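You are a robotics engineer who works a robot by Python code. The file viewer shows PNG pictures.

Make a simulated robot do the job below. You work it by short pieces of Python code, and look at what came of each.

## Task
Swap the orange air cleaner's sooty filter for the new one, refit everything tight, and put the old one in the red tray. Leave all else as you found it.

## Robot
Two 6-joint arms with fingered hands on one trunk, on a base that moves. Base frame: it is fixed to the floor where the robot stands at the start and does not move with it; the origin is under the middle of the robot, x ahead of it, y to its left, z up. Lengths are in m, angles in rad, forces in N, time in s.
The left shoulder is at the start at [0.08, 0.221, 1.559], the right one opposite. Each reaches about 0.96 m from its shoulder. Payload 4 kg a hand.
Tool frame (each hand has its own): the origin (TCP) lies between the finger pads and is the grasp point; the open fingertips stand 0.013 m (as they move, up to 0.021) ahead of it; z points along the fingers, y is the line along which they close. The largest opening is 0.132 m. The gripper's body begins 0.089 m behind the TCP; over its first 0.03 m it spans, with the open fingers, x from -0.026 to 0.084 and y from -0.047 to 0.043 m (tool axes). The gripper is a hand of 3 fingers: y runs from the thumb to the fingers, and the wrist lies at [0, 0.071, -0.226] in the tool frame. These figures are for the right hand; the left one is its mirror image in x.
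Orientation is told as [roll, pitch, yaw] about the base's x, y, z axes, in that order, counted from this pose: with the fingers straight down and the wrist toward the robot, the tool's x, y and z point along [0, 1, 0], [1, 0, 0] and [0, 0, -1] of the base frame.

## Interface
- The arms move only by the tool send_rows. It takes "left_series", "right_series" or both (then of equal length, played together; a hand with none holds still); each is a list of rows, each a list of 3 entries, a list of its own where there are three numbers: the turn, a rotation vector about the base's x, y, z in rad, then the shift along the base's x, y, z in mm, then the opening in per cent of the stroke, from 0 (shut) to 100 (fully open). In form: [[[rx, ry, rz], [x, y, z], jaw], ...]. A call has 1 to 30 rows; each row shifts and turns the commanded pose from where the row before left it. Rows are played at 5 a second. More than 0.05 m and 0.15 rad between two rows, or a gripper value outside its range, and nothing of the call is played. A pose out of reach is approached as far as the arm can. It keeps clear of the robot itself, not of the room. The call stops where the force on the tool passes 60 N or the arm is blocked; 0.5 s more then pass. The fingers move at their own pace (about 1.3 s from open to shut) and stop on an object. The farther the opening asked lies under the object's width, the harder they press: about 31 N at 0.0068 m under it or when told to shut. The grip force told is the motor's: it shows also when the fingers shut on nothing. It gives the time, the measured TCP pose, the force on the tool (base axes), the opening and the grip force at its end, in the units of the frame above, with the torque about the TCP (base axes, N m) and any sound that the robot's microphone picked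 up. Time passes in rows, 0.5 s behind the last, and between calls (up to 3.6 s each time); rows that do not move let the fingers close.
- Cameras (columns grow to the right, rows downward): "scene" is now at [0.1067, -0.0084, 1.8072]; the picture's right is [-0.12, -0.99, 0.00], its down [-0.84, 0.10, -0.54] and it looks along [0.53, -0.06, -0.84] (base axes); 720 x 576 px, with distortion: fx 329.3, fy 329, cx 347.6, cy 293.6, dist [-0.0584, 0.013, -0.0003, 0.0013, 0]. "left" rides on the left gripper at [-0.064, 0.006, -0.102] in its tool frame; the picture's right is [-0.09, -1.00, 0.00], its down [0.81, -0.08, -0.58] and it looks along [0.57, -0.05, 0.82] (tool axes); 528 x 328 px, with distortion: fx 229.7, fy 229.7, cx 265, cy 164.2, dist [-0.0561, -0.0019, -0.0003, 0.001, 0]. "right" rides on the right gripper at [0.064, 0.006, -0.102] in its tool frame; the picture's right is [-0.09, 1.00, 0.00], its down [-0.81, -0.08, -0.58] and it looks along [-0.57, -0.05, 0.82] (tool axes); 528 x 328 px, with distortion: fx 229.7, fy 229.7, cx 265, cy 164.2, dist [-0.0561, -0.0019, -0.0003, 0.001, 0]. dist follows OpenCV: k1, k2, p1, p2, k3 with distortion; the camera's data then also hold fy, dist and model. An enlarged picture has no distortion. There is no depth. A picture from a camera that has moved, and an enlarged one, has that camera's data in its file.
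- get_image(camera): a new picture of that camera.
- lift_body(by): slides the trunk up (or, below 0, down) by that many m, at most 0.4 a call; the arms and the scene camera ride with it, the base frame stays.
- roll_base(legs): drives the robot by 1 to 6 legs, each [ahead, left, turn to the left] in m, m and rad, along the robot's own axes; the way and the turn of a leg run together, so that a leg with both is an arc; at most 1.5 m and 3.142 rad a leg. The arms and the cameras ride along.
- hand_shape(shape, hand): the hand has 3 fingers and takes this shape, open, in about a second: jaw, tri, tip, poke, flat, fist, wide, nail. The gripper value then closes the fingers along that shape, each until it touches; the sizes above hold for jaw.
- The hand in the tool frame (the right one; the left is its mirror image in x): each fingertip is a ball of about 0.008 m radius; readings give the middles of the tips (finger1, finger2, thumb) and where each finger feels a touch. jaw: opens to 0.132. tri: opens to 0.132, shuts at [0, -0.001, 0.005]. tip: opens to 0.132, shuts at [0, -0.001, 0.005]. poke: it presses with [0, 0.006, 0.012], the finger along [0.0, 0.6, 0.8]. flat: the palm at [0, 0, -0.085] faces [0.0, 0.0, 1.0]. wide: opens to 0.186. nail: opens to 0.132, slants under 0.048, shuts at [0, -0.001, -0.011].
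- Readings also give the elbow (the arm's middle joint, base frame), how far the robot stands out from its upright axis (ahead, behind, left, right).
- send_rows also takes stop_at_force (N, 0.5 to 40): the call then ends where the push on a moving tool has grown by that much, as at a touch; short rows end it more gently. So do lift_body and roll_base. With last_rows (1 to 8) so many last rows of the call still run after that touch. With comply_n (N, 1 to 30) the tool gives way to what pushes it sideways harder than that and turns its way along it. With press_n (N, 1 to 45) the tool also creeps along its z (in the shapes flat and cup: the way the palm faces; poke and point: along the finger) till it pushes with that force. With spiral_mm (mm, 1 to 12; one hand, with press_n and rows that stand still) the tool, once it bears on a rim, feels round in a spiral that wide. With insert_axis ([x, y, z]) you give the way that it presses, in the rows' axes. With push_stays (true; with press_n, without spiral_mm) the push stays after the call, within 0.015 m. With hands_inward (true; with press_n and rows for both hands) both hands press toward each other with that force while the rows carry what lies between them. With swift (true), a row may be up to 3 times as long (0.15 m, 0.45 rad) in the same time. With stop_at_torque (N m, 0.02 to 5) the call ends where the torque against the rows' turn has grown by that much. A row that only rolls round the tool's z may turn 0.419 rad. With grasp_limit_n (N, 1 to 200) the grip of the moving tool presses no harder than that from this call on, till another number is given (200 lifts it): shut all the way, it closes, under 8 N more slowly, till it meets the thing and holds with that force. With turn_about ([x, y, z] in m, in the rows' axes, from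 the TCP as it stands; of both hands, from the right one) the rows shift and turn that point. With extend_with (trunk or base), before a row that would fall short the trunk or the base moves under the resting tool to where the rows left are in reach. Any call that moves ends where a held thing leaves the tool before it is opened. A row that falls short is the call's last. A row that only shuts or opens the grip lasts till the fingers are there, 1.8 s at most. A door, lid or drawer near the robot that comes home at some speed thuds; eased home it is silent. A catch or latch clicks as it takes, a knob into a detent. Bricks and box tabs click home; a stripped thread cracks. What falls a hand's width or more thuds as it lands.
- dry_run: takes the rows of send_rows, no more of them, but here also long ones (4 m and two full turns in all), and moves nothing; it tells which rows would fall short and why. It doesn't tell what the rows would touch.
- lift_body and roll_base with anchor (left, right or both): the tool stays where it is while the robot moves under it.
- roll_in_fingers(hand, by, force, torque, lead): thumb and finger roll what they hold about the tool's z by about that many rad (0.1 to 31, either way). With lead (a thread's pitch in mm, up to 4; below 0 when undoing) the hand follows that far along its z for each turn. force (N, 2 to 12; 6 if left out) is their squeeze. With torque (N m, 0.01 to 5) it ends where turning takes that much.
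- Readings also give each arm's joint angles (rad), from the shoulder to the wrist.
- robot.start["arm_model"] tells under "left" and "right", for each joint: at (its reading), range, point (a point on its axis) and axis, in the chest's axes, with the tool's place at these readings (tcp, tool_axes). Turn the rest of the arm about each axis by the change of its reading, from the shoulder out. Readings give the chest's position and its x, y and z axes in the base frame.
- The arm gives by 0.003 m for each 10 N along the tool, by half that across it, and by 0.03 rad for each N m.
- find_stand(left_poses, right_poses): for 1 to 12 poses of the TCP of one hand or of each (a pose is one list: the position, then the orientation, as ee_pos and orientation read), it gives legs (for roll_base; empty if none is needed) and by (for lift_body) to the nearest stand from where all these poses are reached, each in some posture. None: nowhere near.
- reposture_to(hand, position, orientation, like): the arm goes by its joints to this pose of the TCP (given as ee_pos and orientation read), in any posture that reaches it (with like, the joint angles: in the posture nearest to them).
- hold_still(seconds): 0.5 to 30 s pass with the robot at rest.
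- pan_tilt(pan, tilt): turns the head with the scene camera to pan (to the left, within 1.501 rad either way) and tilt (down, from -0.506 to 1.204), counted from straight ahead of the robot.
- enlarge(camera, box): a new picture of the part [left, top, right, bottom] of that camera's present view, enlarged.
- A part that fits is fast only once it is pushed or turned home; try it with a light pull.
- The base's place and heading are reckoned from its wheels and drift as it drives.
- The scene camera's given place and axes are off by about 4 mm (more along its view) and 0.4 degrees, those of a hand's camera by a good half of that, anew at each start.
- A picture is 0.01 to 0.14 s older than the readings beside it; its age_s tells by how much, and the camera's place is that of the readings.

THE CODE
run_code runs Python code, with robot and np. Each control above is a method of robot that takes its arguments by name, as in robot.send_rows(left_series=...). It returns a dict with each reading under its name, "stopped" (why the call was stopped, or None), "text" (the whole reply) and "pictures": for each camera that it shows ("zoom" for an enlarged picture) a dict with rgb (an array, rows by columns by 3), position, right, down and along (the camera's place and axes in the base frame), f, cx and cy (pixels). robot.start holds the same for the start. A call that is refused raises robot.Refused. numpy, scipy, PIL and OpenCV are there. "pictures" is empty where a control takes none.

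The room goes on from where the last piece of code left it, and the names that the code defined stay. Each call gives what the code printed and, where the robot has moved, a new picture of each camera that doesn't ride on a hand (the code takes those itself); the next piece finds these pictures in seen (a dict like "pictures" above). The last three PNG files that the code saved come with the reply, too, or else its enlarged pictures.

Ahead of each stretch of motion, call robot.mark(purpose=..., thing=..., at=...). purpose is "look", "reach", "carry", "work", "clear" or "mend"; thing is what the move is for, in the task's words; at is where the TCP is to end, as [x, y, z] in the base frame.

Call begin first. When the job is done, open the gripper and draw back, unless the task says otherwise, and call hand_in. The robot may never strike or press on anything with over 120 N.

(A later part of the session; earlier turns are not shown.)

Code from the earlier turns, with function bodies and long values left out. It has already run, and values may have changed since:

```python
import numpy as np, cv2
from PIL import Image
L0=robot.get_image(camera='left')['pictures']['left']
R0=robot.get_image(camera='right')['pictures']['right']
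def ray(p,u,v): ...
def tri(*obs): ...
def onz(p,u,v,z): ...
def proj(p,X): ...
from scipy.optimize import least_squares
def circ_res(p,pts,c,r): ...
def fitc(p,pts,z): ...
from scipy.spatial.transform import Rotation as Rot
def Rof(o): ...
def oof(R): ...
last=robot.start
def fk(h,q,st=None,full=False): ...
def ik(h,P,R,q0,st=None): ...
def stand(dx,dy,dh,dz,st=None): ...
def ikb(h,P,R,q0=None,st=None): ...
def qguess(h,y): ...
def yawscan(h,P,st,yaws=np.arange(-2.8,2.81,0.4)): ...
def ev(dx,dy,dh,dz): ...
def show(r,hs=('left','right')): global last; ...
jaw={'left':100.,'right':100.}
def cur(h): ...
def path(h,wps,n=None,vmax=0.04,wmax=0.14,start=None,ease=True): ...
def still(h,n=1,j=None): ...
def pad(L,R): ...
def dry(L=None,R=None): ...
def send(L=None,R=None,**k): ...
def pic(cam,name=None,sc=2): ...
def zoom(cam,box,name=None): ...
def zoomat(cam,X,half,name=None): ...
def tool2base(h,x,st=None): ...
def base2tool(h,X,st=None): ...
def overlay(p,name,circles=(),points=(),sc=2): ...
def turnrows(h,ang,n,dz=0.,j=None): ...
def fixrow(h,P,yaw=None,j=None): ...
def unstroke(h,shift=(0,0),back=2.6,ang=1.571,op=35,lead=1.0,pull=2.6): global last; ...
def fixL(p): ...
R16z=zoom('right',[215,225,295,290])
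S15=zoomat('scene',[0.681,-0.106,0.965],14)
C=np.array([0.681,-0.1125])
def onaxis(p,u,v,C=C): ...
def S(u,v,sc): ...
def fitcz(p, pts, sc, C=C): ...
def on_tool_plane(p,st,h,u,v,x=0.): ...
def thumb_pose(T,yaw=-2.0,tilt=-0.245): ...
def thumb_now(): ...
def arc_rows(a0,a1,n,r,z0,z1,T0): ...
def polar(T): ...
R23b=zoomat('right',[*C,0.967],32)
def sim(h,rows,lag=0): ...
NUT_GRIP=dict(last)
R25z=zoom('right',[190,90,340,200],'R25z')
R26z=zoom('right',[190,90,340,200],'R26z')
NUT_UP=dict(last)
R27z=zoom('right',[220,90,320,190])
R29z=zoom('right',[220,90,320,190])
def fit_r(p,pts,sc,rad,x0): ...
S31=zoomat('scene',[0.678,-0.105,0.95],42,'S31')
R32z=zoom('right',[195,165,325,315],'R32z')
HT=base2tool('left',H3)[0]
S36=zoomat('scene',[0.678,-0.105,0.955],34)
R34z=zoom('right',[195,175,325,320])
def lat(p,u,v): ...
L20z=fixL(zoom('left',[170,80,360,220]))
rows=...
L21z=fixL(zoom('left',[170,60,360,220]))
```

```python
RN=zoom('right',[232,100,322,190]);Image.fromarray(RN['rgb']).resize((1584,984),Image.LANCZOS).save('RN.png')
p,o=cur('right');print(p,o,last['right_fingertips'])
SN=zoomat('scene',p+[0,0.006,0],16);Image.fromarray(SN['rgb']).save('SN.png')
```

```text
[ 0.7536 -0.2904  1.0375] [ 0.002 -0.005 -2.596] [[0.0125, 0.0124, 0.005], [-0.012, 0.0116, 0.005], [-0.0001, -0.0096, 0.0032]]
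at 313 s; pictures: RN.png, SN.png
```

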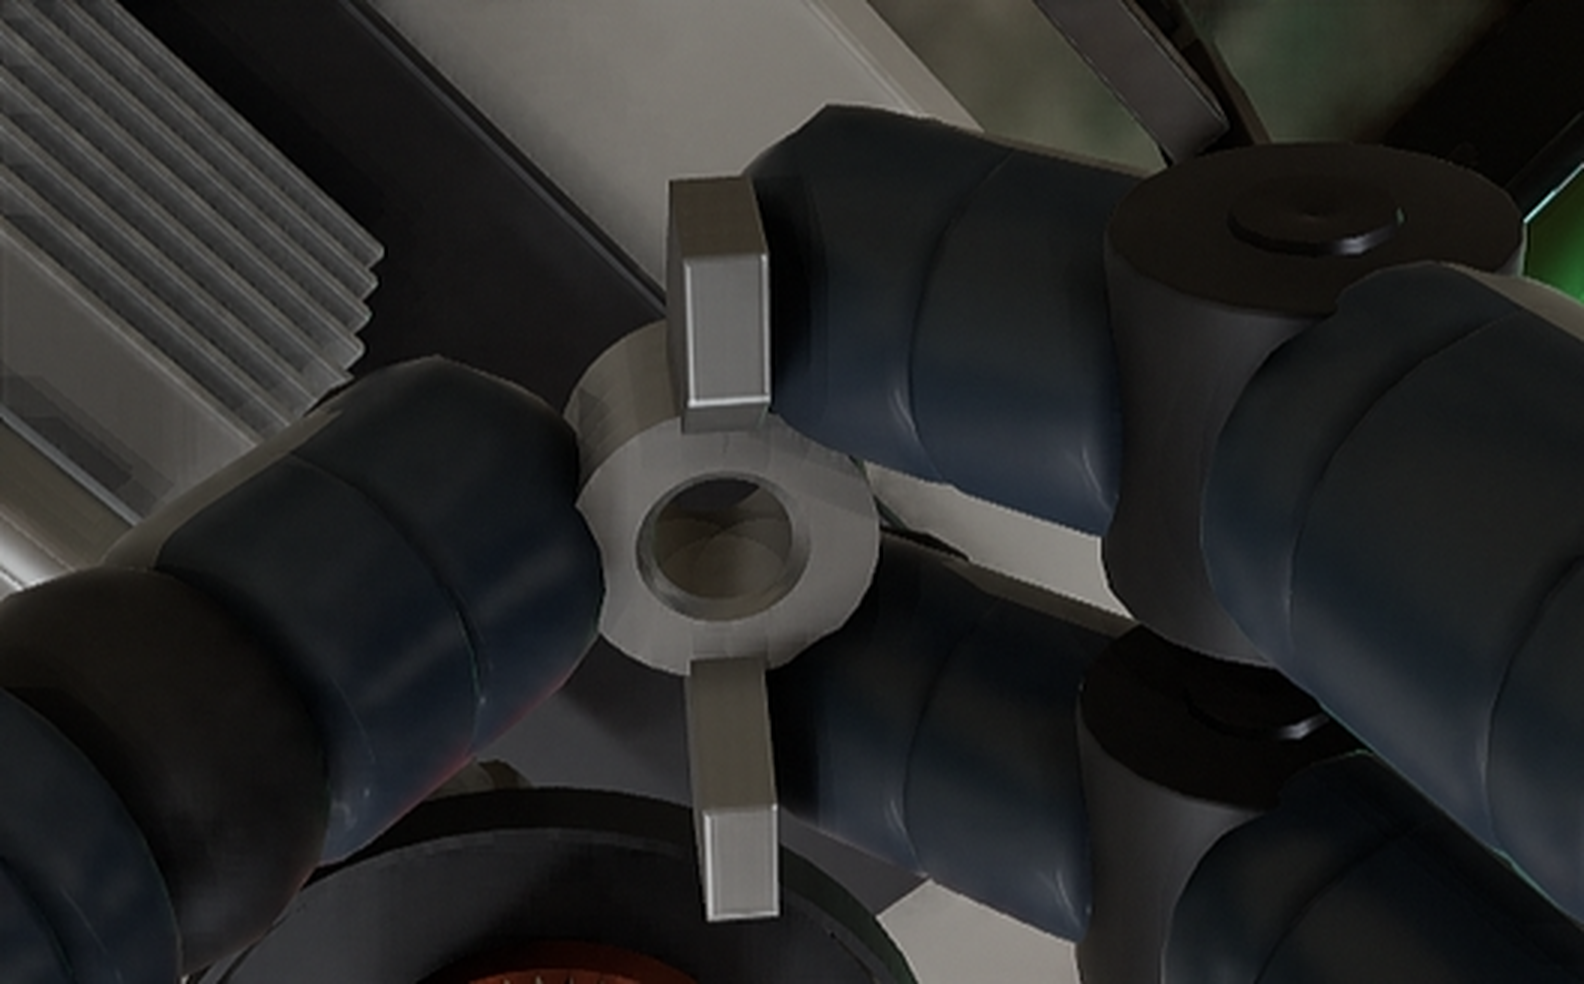

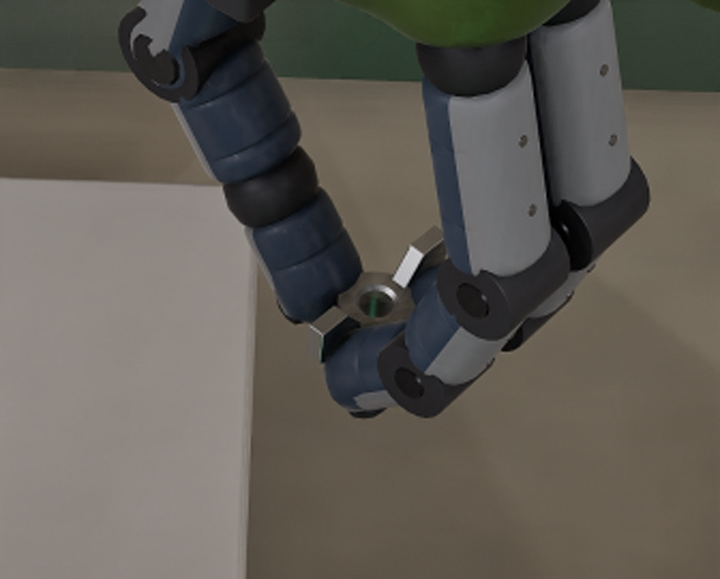

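```python
def nutpts(sh,keys):
    ro,ri,rf,zt,zl,t=sh   # z from the hub's top
    d={'to':(ro,zt),'ti':(ri,zt),'lo':(ro,zl),'f':(rf,0.)}
    return np.array([[s_*d[k][0],w*t,d[k][1]] if k!='c' else [0,0,0] for k,s_,w in keys])
# x of the nut frame toward the near wing, z up; w=+1 on the picture's right (y left-handed check by fit)
obsN=[(('lo',1,-1),(670,181)),(('lo',1,1),(750,176)),(('to',1,-1),(684,259)),(('to',1,1),(767,254)),(('ti',1,-1),(688,405)),(('ti',1,1),(770,401)),(('f',1,-1),(682,433)),(('f',1,1),(765,429)),
(('f',-1,-1),(689,661)),(('f',-1,1),(765,658)),(('ti',-1,-1),(703,810)),(('ti',-1,1),(777,805)),(('to',-1,-1),(707,920)),(('to',-1,1),(779,915)),(('c',0,0),(723,546))]
obsA=[(('to',1,-1),(281,75)),(('to',1,1),(354,52)),(('ti',1,-1),(369,199)),(('ti',1,1),(432,178)),(('lo',1,1),(390,6)),(('f',1,-1),(443,236)),(('f',1,1),(508,216)),(('ti',-1,-1),(604,543)),(('ti',-1,1),(659,525)),(('to',-1,-1),(662,636)),(('to',-1,1),(720,617)),(('lo',-1,1),(738,548))]
obsB=[(('ti',1,-1),(574,196)),(('ti',1,1),(588,205)),(('to',1,1),(623,180)),(('to',1,-1),(608,170)),(('lo',1,1),(626,130)),(('to',-1,-1),(410,287)),(('to',-1,1),(428,298)),(('ti',-1,1),(464,276)),(('ti',-1,-1),(446,265)),(('lo',-1,-1),(413,240)),(('c',0,0),(517,194))]
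def res(p,obs,sc,sh,P,R):
    X=nutpts(sh,[k for k,_ in obs])*[1,-1,1]@R.T+P
    return (proj(p,X)-np.array([S(*uv,sc) for _,uv in obs])).ravel()*np.linalg.norm(P-p['position'])/p['f']*1000
Rz=lambda a_:Rot.from_euler('z',a_).as_matrix()
def f(x):
    sh=x[:6]
    return np.r_[res(R23b,obsA,2,sh,x[6:9],Rz(x[9])),res(R16z,obsB,2,sh,x[10:13],Rz(x[13])),res(RN,obsN,3,sh,x[14:17],Rz(x[17])@Rot.from_rotvec([x[18],x[19],0]).as_matrix()),(x[0]-0.018)*3000]
x0=np.r_[0.018,0.0115,0.006,0.0065,-0.001,0.00175,*C,0.963,-0.26,*C,0.9587,-1.93,p,-1.025,0,0]
s=least_squares(f,x0);x=s.x;print(x[:6],x[6:10],x[10:14],x[14:],np.abs(s.fun).max(),np.sqrt(np.mean(s.fun**2)))
NSH=x[:6];RNm=Rz(x[17])@Rot.from_rotvec([x[18],x[19],0]).as_matrix()
NUT_T=base2tool('right',x[14:17])[0];NUT_AX=RNm[:,2]@Rof(o);print('hub top in tool',NUT_T,'axis in tool',NUT_AX,'wing dir',RNm[:,0]@Rof(o))
```

```text
[ 0.018   0.0111  0.0064  0.0058 -0.0016  0.0017] [ 0.6808 -0.111   0.9637 -0.2804] [ 0.6837 -0.1158  0.9618 -1.9273] [ 0.749  -0.2917  1.0404 -1.0763  0.0553 -0.0326] 0.788778166449135 0.17407901737471196
hub top in tool [-0.0013  0.0046 -0.0029] axis in tool [-0.0333  0.0585 -0.9977] wing dir [ 0.9982  0.0521 -0.0303]
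at 313 s; pictures: none, as the robot has not moved
```

```python
hubtop=on_tool_plane2=None
def on_tool_z(p,h,u,v,z,st=None):
    st=st or last
    o,d=ray(p,u,v);R=Rof(st[h+'_orientation']);ot=(o-np.array(st[h+'_ee_pos']))@R;dt=d@R
    return ot+dt*(z-ot[2])/dt[2]
ht=on_tool_z(RN,'right',*S(723,546,3),0.0);print('hub top',ht)
print('when on the stud',on_tool_z(R25z,'right',288,181,0.0,NUT_GRIP),base2tool('right',[0.6812,-0.1114,0.9637],NUT_GRIP))
AX=np.array([-0.018,0.058,-1.0]);AX/=np.linalg.norm(AX)
NB=ht-0.010*AX
Rc=Rot.align_vectors([[0,0,-1.]],[AX])[0].as_matrix()
CR=np.array([0.6812,-0.1114])
def nut_pose(zb,yaw,c=None):
    c=CR if c is None else c
    R=Rof([0,0,yaw])@Rc
    return np.r_[c,zb]-R@NB,oof(R)
Pn,On=nut_pose(1.010,-1.25);print(Pn,On)
robot.mark(purpose='carry',thing='wing nut',at=[float(v) for v in nut_pose(0.953,-1.1)[0]])
p,o=cur('left');jaw['left']=58
Ll=still('left',1,58)+path('left',[(p+[0,0.001,0.06],1.7,58),([0.678,-0.085,1.04],1.72,58),([0.62,0.10,1.02],1.98,58),([0.5885,0.1688,0.965],2.1,55)],vmax=0.042)
Rr=still('right',5)+path('right',[([0.70,-0.16,1.045],On*[0.7,0.7,0]+[0,0,-1.6],0),(Pn,On,0)],vmax=0.03)
d=dry(Ll,Rr);print(len(Ll),len(Rr))
PL=p+np.cumsum([x[1] for x in pad(Ll,Rr)['left_series']],0)/1000;PR=cur('right')[0]+np.cumsum([x[1] for x in pad(Ll,Rr)['right_series']],0)/1000
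print(np.linalg.norm(PL-PR,axis=1).round(2));sim('left',Ll)
```

```text
hub top [-0.003   0.0045 -0.    ]
when on the stud [0.001  0.0046 0.    ] [[-0.      0.0037 -0.0001]]
[ 0.6826 -0.1062  1.0197] [-0.018  -0.0579 -1.2495]
DRY 12 every row is in reach
left fingertips at the last pose, as now bent (base frame): [[0.582, 0.204, 0.96], [0.562, 0.191, 0.96], [0.604, 0.142, 0.961]]
right fingertips at the last pose, as now bent (base frame): [[0.696, -0.113, 1.016], [0.673, -0.12, 1.016], [0.678, -0.096, 1.017]]
12 16
[0.22 0.21 0.2  0.21 0.24 0.27 0.3  0.32 0.35 0.36 0.37 0.37 0.35 0.33
 0.31 0.3 ]
[ 0.68  -0.114  0.927] 58 [0.048 0.047 0.049] -1.46 [0.922 0.922 0.923]
[ 0.68  -0.114  0.953] 58 [0.048 0.047 0.049] -1.46 [0.948 0.948 0.949]
[ 0.68  -0.113  0.993] 58 [0.049 0.049 0.047] -1.46 [0.988 0.988 0.989]
[ 0.679 -0.093  1.036] 58 [0.068 0.068 0.027] -1.41 [1.031 1.031 1.032]
[ 0.675 -0.065  1.04 ] 58 [0.096 0.096 0.002] 0.64 [1.035 1.035 1.036]
[ 0.665 -0.027  1.037] 58 [0.135 0.135 0.04 ] 1.73 [1.032 1.032 1.033]
[0.65  0.017 1.033] 58 [0.18  0.181 0.086] 1.78 [1.028 1.028 1.029]
[0.635 0.06  1.027] 58 [0.226 0.227 0.132] 1.8 [1.022 1.022 1.023]
[0.62  0.099 1.02 ] 58 [0.266 0.268 0.173] 1.81 [1.015 1.015 1.016]
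[0.607 0.131 1.003] 57 [0.299 0.303 0.209] 1.83 [0.998 0.998 0.999]
[0.595 0.156 0.979] 56 [0.325 0.329 0.237] 1.84 [0.974 0.974 0.975]
[0.588 0.169 0.965] 55 [0.339 0.343 0.252] 1.85 [0.96  0.96  0.961]
at 313 s; pictures: scene
```

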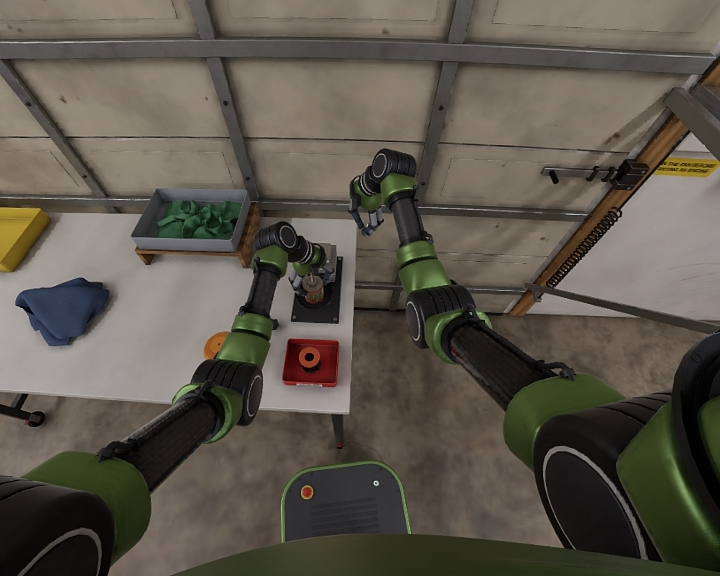

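```python
def camray(p,u,v):
    return np.array([(u-p['cx'])/p['f'],(v-p['cy'])/p['f']]).round(4)
print('wing inner top edge',camray(R25z,282,142),camray(R26z,287.5,140.5),camray(R27z,*S(546.5,304.5,2)),camray(R29z,*S(537,306,2)),camray(RN,*S(729,403,3)))
print('wing outer top edge',camray(R25z,280,106),camray(R26z,287.5,103),camray(R27z,*S(546.5,217.5,2)),camray(RN,*S(725.5,256.5,3)))
print('hole',camray(R25z,288,181),camray(R27z,*S(538,395,2)),camray(RN,*S(723,546,3)))
Pc=np.array([0.064,0.006,-0.102])
for n,pp,st in (('R25',R25z,NUT_GRIP),('R27',R27z,NUT_UP),('RN',RN,last)):
    print(n,base2tool('right',pp['position'],st),pp['along']@Rof(st['right_orientation']))
print(on_tool_z(R27z,'right',*S(538,395,2),0.0,NUT_UP))
```

```text
wing inner top edge [ 0.0263 -0.1176] [ 0.0344 -0.1198] [ 0.0339 -0.1227] [ 0.0276 -0.1217] [ 0.027  -0.1205]
wing outer top edge [ 0.0233 -0.1707] [ 0.0344 -0.1751] [ 0.0339 -0.1808] [ 0.0256 -0.1791]
hole [ 0.0351 -0.06  ] [ 0.0282 -0.0623] [ 0.0246 -0.0633]
R25 [[ 0.0641  0.0063 -0.1021]] [-0.5728 -0.0538  0.8179]
R27 [[ 0.0641  0.006  -0.1027]] [-0.5722 -0.0529  0.8183]
RN [[ 0.0602  0.0073 -0.1033]] [-0.5719 -0.0527  0.8186]
[0.0011 0.0036 0.    ]
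at 313 s; pictures: none, as the robot has not moved
```

```python
CAMT={}
for h,pp in (('right',R0),('left',L0)):
    R=Rof(robot.start[h+'_orientation']);M=np.array([pp['right'],pp['down'],pp['along']]).T
    CAMT[h]=[np.array([0.064 if h=='right' else -0.064,0.006,-0.102]),R.T@M]
def pose_from_pic(h,pp=None):
    pp=pp or robot.get_image(camera=h)['pictures'][h]
    M=np.array([pp['right'],pp['down'],pp['along']]).T
    R=Rot.from_matrix(M@CAMT[h][1].T).as_matrix()
    return {h+'_ee_pos':(np.array(pp['position'])-R@CAMT[h][0]).round(5).tolist(),h+'_orientation':oof(R).round(4).tolist()}
print(pose_from_pic('right',R27z),NUT_UP['right_ee_pos'],NUT_UP['right_orientation'])
stR=pose_from_pic('right');stL=pose_from_pic('left');print(stR,cur('right'));print(stL,cur('left'))
last={**last,**stR,**stL}
ht=on_tool_z(RN,'right',*S(723,546,3),0.0);print('hub top',ht);NB=ht-0.010*AX
Pn,On=nut_pose(1.010,-1.25);print(Pn,On)
p,o=cur('left')
Ll=still('left',1,58)+path('left',[(p+[0,0.001,0.06],1.7,58),([0.678,-0.085,1.04],1.72,58),([0.62,0.10,1.02],1.98,58),([0.5885,0.1688,0.965],2.1,55)],vmax=0.042)
Rr=still('right',5)+path('right',[([0.70,-0.16,1.045],On*[0.7,0.7,0]+[0,0,-1.6],0),(Pn,On,0)],vmax=0.03)+still('right',1)
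d=dry(Ll,Rr)
if 'every row is in reach' in d['text']:
    r=send(Ll,Rr)
    RN2=zoom('right',[215,60,325,190]);Image.fromarray(RN2['rgb']).resize((1584,984),Image.LANCZOS).save('RN2.png')
    S39=zoomat('scene',[0.678,-0.105,0.985],20);Image.fromarray(S39['rgb']).resize((1440,1158),Image.LANCZOS).save('S39.png')
    print(pose_from_pic('right',RN2))
```

```text
{'right_ee_pos': [0.68091, -0.10863, 1.02913], 'right_orientation': [-0.0022, -0.001, -1.8335]} [0.6807, -0.1084, 1.0286] [-0.004, 0.001, -1.833]
{'right_ee_pos': [0.75045, -0.28811, 1.03869], 'right_orientation': [0.0043, -0.0061, -2.5948]} (array([ 0.7536, -0.2904,  1.0375]), array([ 0.002, -0.005, -2.596]))
{'left_ee_pos': [0.67925, -0.1146, 0.92735], 'left_orientation': [-0.0021, -0.0037, 1.6985]} (array([ 0.6801, -0.1142,  0.9273]), array([-0.003, -0.003,  1.7  ]))
hub top [0.0013 0.003  0.    ]
[ 0.679  -0.109   1.0198] [-0.018  -0.0579 -1.2495]
DRY 12 every row is in reach
left fingertips at the last pose, as now bent (base frame): [[0.583, 0.204, 0.96], [0.562, 0.191, 0.96], [0.605, 0.142, 0.961]]
right fingertips at the last pose, as now bent (base frame): [[0.696, -0.119, 1.015], [0.673, -0.125, 1.015], [0.677, -0.101, 1.016]]
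t 318.7 stopped: None
  left pos [0.5898, 0.1716, 0.9651] o [0.002, 0.002, 2.101] F [-0.2, -0.2, -0.9] M [-0.02, -0.03, -0.01] gap 0.0724 grip 0.0 q [0.297, 0.051, 0.0, 1.913, 0.625, -1.611, 2.147]
  right pos [0.6822, -0.1108, 1.0178] o [-0.017, -0.054, -1.25] F [-0.5, 0.7, -0.3] M [0.02, -0.01, -0.02] gap 0.0051 grip 8.3 q [-0.314, 0.752, 0.0, 1.009, 0.656, -1.857, 1.532]
  > right_touch: [[0.0101, 0.006, 0.005], [-0.0102, 0.0045, 0.0057], [0.0009, -0.0044, 0.0041]]
  > left joints allow a turn about the tool's z of: [0.698, -0.873]
  > right joints allow a turn about the tool's z of: [1.571, -0.349]
{'right_ee_pos': [0.68045, -0.1107, 1.01801], 'right_orientation': [-0.0168, -0.0546, -1.2525]}
at 319 s; pictures: scene, RN2.png, S39.png
```

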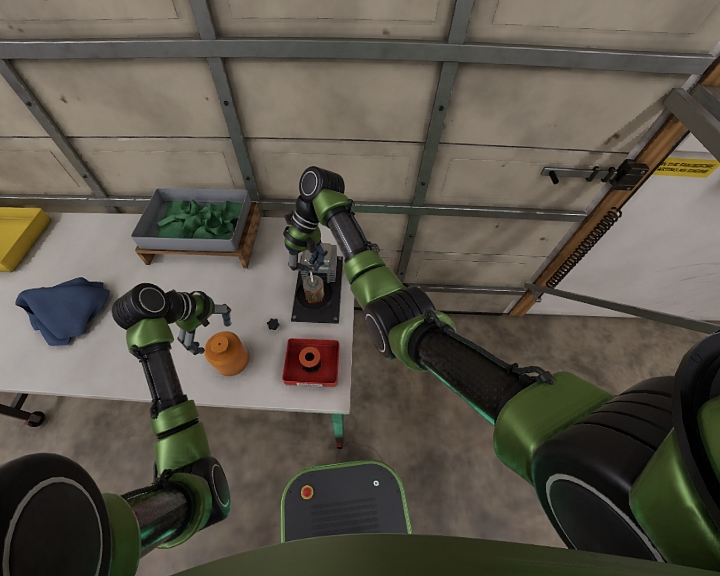

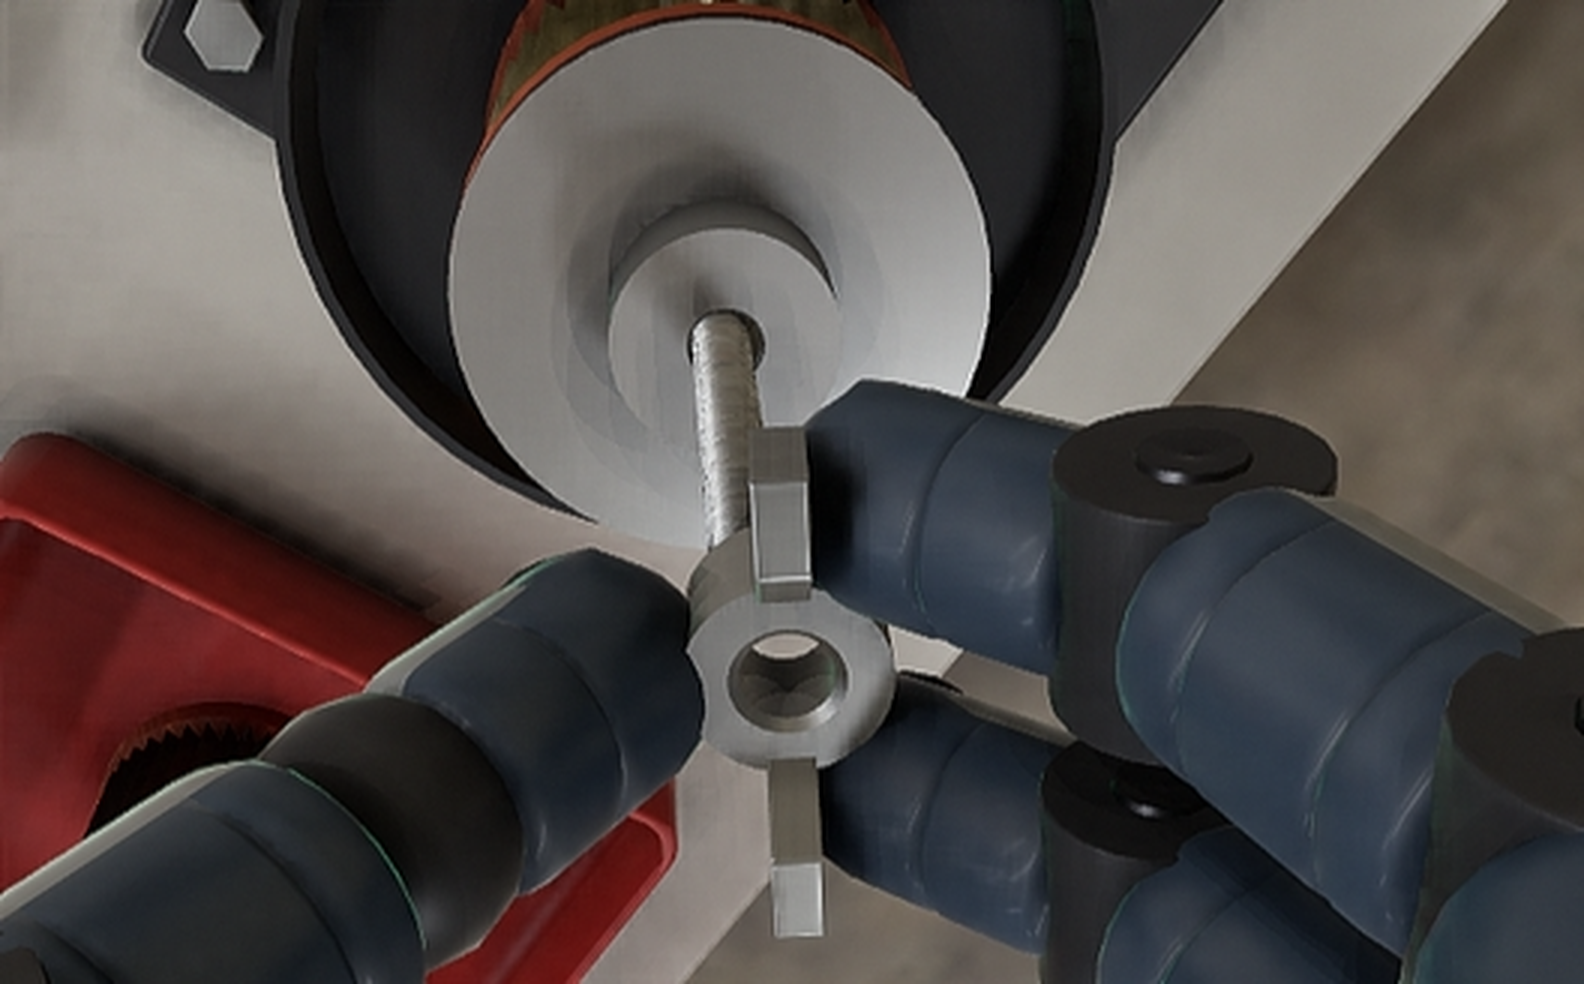

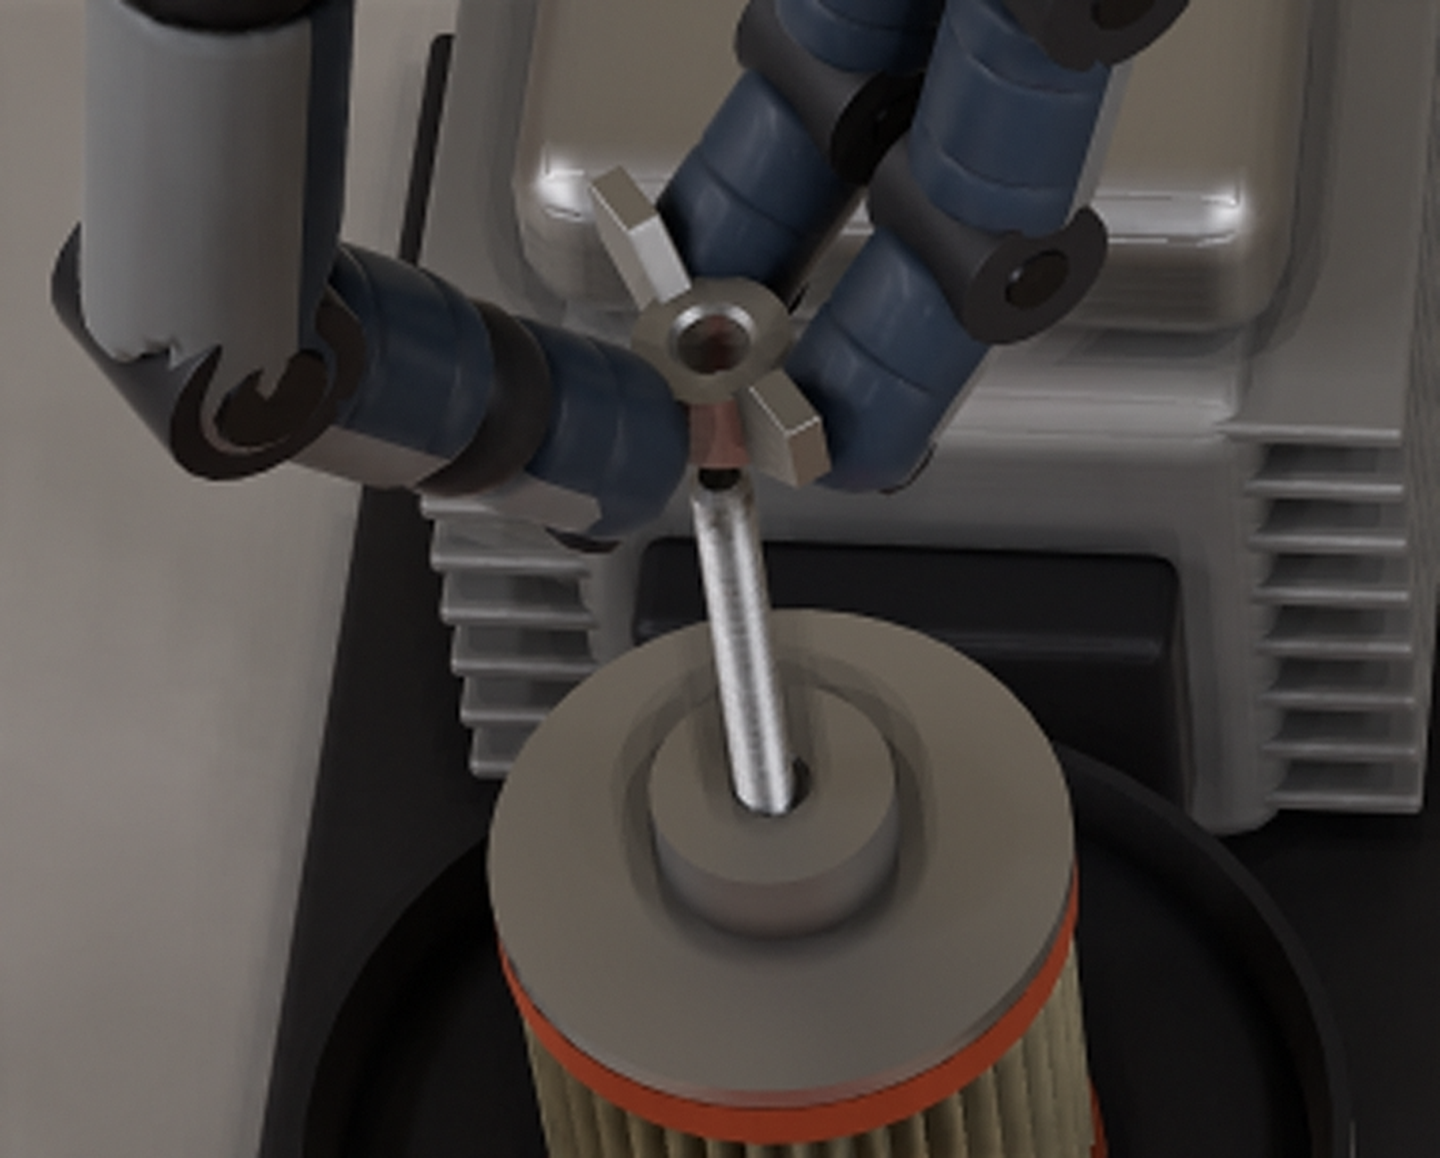

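```python
last={**last,**pose_from_pic('right',RN2)}
uv=[(752,429),(806,426),(753,485),(808,482),(757,583),(812,580),(760,602),(811,599),(768,760),(815,758),(772,866),(822,863),(775,938),(825,935),(788,681)]
obs2=[(k,q) for (k,_),q in zip(obsN,uv)]
p,o=cur('right')
def f(x): return np.r_[res(RN2,obs2,3,NSH,x[:3],Rot.from_rotvec([x[4],x[5],0]).as_matrix()@Rz(x[3])),(base2tool('right',x[:3])[0][2]-0.0)*2000]
s=least_squares(f,np.r_[p,0.32,0,0]);x=s.x;ax=(Rot.from_rotvec([x[4],x[5],0]).as_matrix())[:,2]
print('hub top',x[:3],'axis',ax,'in tool',base2tool('right',x[:3]),ax@Rof(o),np.abs(s.fun).max())
print('nut base',x[:3]-0.01*ax)
print('stud foot',onz(RN2,*S(723,344,3),0.9485),'plate',fit_r(RN2,[(448,290),(480,160),(580,55),(715,17),(850,50),(950,140),(991,280),(972,390),(480,420),(560,503)],3,0.029,[*C,0.938]))
print('scene: hole',lat(S39,*S(713,340,2)),'tip',lat(S39,*S(721,481,2)),'foot',lat(S39,*S(765,790,2)))
```

```text
hub top [ 0.6826 -0.1126  1.0182] axis [-0.0016  0.0477  0.9989] in tool [[ 0.0014  0.0024 -0.    ]] [-0.0033  0.0087 -1.    ] 0.26169715106324465
nut base [ 0.6826 -0.113   1.0082]
stud foot [ 0.6797 -0.1113  0.9485] plate (array([ 0.6804, -0.1114,  0.9407]), np.float64(0.00021494162414776447))
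scene: hole (5.13, 1.0187, array([0.147, 0.989])) tip (6.39, 0.9971, array([0.147, 0.989])) foot (6.79, 0.946, array([0.147, 0.989]))
at 319 s; pictures: none, as the robot has not moved
```

```python
AX=np.array([-0.003,0.012,-1.0]);AX/=np.linalg.norm(AX);NB=np.array([0.0014,0.0024,0])-0.010*AX
Rc=Rot.align_vectors([[0,0,-1.]],[AX])[0].as_matrix();CR=np.array([0.6802,-0.1113])
Pn,On=nut_pose(1.003,-1.25)
r=send(R=path('right',[(Pn,On,0)],n=3)+still('right',1));print(Pn,On)
RN3=zoom('right',[215,60,325,190]);Image.fromarray(RN3['rgb']).resize((1584,984),Image.LANCZOS).save('RN3.png')
S40=zoomat('scene',[0.678,-0.105,0.985],20);Image.fromarray(S40['rgb']).resize((1440,1158),Image.LANCZOS).save('S40.png')
print(pose_from_pic('right',RN3))
```

```text
t 319.9 stopped: None
  right pos [0.6795, -0.1088, 1.0128] o [-0.006, -0.015, -1.252] F [-0.6, -1.1, 0.0] M [-0.02, 0.02, 0.02] gap 0.0066 grip 8.4 q [-0.302, 0.74, 0.0, 1.012, 0.695, -1.85, 1.52]
  > right_touch: [[0.0105, 0.007, 0.0049], [-0.0101, 0.0057, 0.0057], [0.0006, -0.0039, 0.0044]]
  > right joints allow a turn about the tool's z of: [1.571, -0.349]
[ 0.6781 -0.1095  1.013 ] [-0.003 -0.012 -1.25 ]
{'right_ee_pos': [0.67919, -0.10921, 1.01193], 'right_orientation': [-0.0034, -0.0179, -1.2519]}
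at 320 s; pictures: scene, RN3.png, S40.png
```

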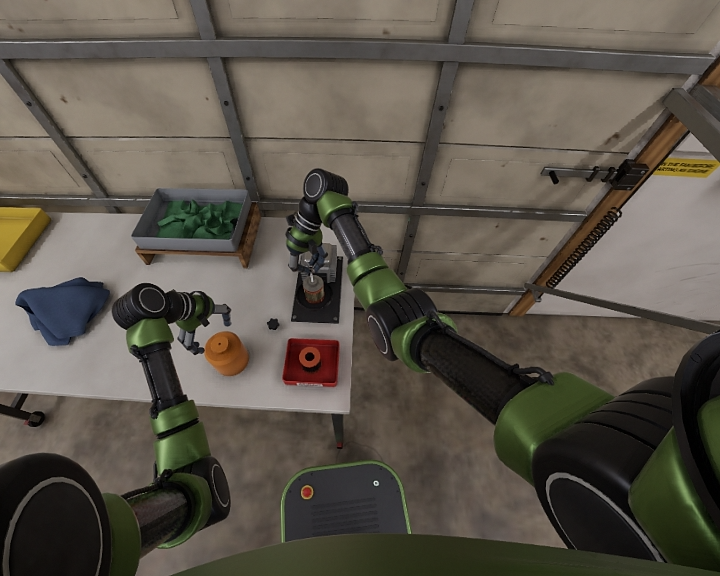

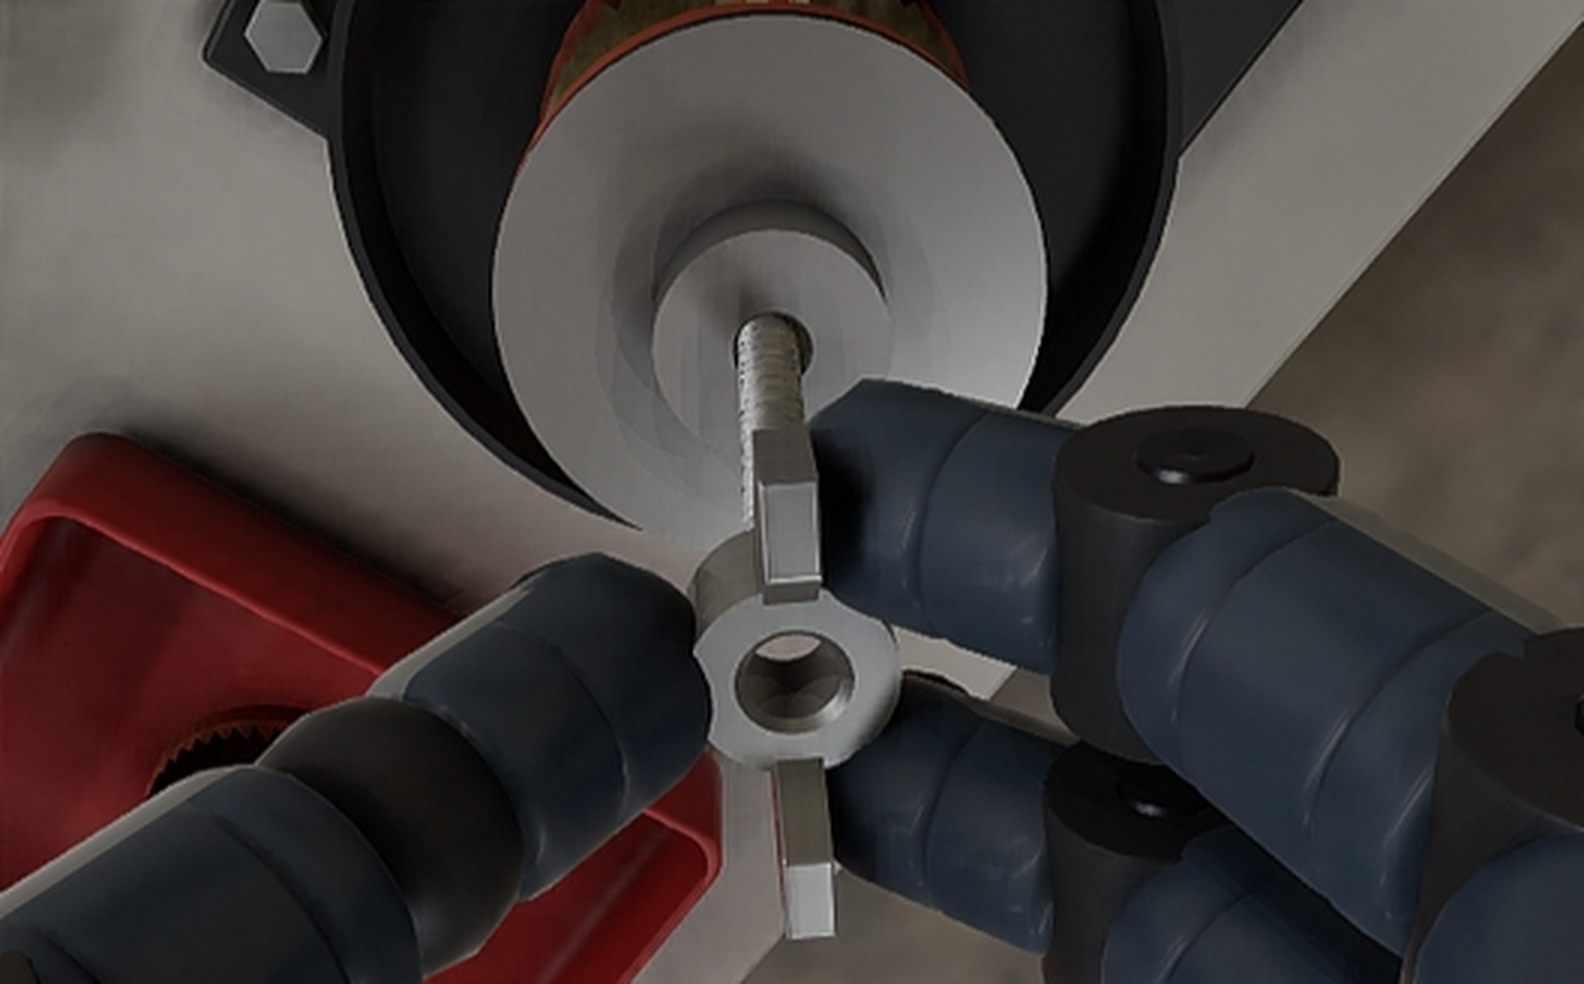

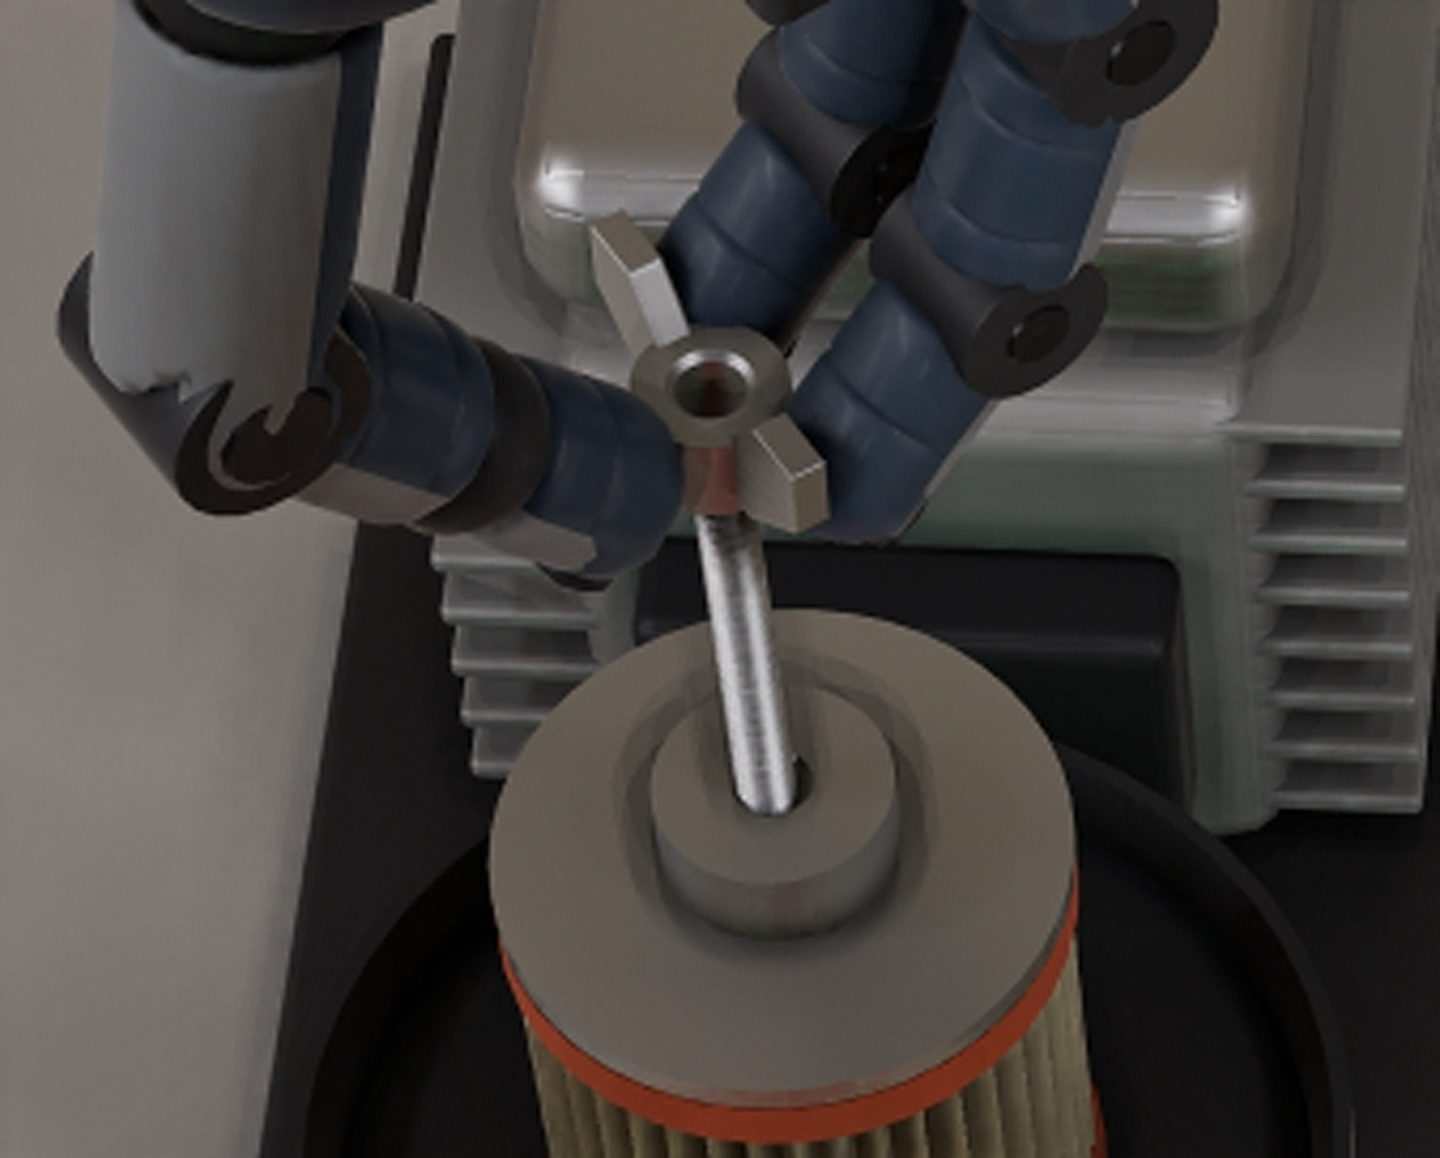

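```python
rows=[[[0,0,0],[-0.6,0,-1.5],0]]+[[[0,0,0],[0,0,-1.5],0]]*4+[[[0,0,0],[0,0,-4.5],0]]*8+[[[0,0,0],[0,0,-1.5],0]]*8
r=send(R=rows,stop_at_force=3.0);print(r['right_fingertips'])
RN4=zoom('right',[205,80,335,200]);Image.fromarray(RN4['rgb']).resize((1056,656),Image.LANCZOS).save('RN4.png')
S41=zoomat('scene',[0.678,-0.105,0.97],20,'S41')
print(pose_from_pic('right',RN4))
```

```text
t 321.8 stopped: stopped in row 7 (right hand): the force on the tool changed by as much as was asked; the commanded pose now lies on the row's line, as far along as the tool got
  right pos [0.6787, -0.1087, 1.0057] o [-0.006, -0.015, -1.252] F [0.7, 0.1, 0.0] M [0.05, -0.04, 0.0] gap 0.0059 grip 11.3 q [-0.302, 0.735, 0.0, 1.005, 0.693, -1.84, 1.511]
  > right_touch: [[0.0099, 0.0069, 0.0055], [-0.0106, 0.0051, 0.0043], [0.0013, -0.0035, 0.0035]]
  > right joints allow a turn about the tool's z of: [1.571, -0.349]
  > stopped in row 7 (right hand): the force on the tool changed by as much as was asked; the commanded pose now lies on the row's line, as far along as the tool got
[[0.0125, 0.0124, 0.005], [-0.012, 0.0116, 0.005], [0.0005, -0.0099, 0.0042]]
{'right_ee_pos': [0.67729, -0.10879, 1.00668], 'right_orientation': [-0.0025, -0.0156, -1.2529]}
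at 322 s; pictures: scene, RN4.png, S41.png
```

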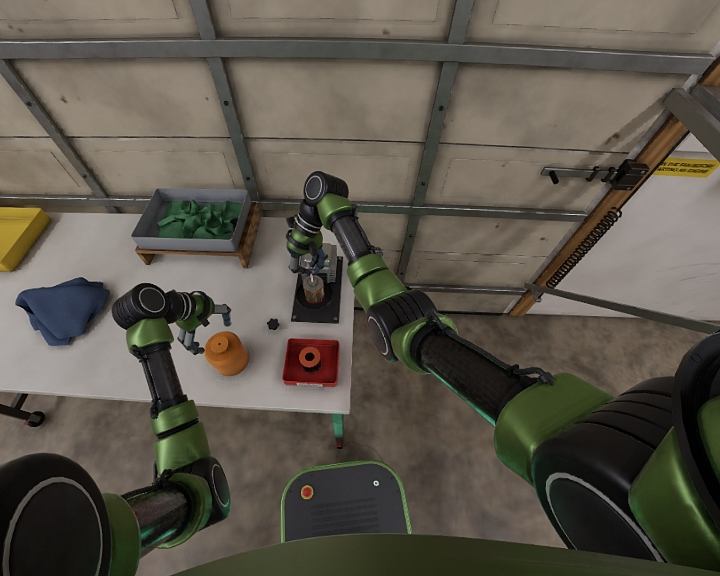

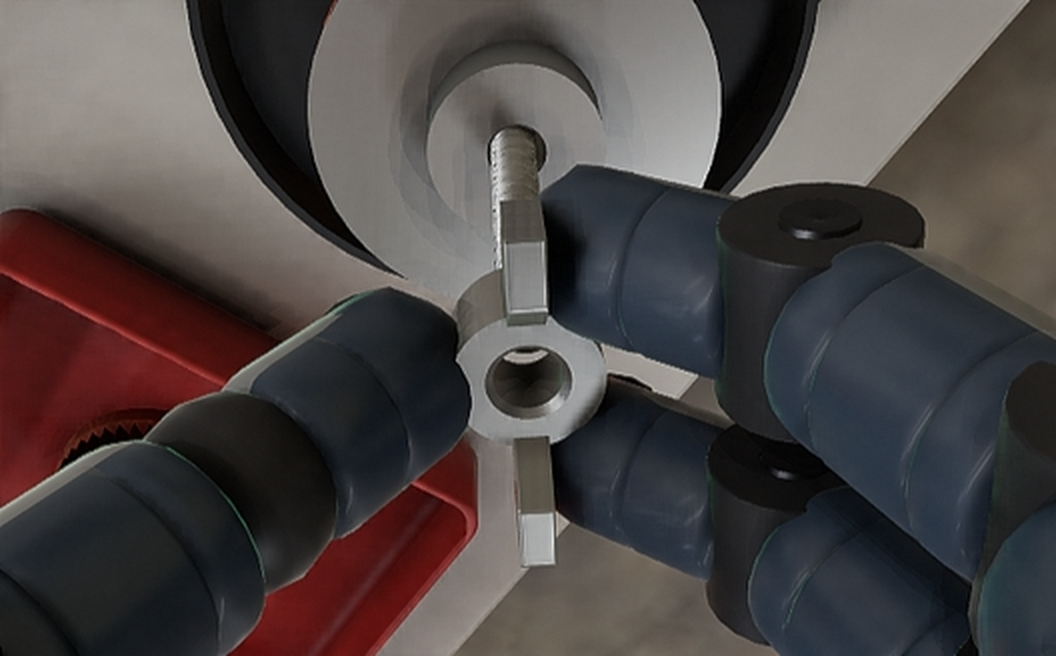

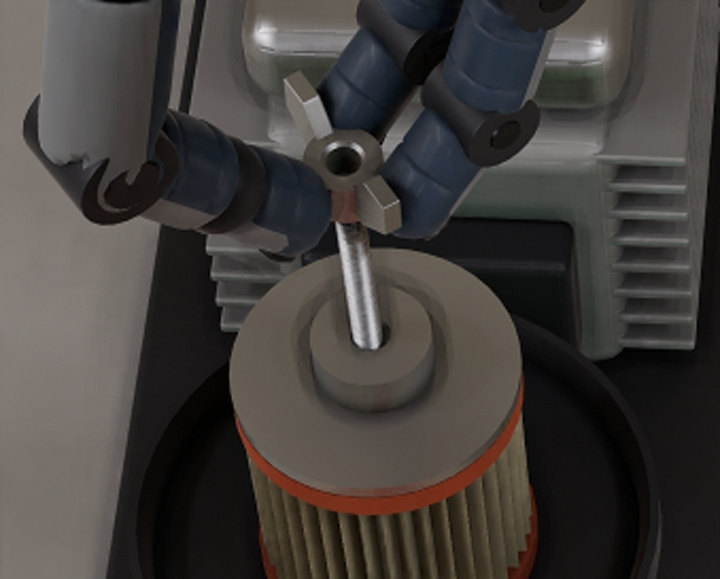

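```python
rows=[[[0,0,0],[0.7,0.8,0],0]]+[[[0,0,0],[0,0,-1.0],0]]*5+[[[0,0,0],[0,0,-2],0]]*3
r=send(R=rows,stop_at_force=4.0);print(r['right_fingertips'])
RN4=zoom('right',[205,80,335,200]);Image.fromarray(RN4['rgb']).resize((1056,656),Image.LANCZOS).save('RN4.png')
S41=zoomat('scene',[0.678,-0.105,0.97],20,'S41')
print(pose_from_pic('right',RN4))
```

```text
t 324.3 stopped: None
  right pos [0.6787, -0.1088, 0.997] o [-0.004, -0.015, -1.252] F [1.4, -0.8, 0.7] M [0.0, 0.0, -0.01] gap 0.0059 grip 8.3 q [-0.304, 0.733, 0.0, 0.977, 0.688, -1.815, 1.492]
  > right_touch: [[0.0098, 0.0071, 0.0053], [-0.0105, 0.0058, 0.0045], [0.0015, -0.0051, 0.0038]]
  > right joints allow a turn about the tool's z of: [1.571, -0.524]
[[0.0125, 0.0124, 0.005], [-0.012, 0.0116, 0.005], [0.0005, -0.0099, 0.0042]]
{'right_ee_pos': [0.67861, -0.10824, 0.99745], 'right_orientation': [-0.0037, -0.0162, -1.2521]}
at 324 s; pictures: scene, RN4.png, S41.png
```

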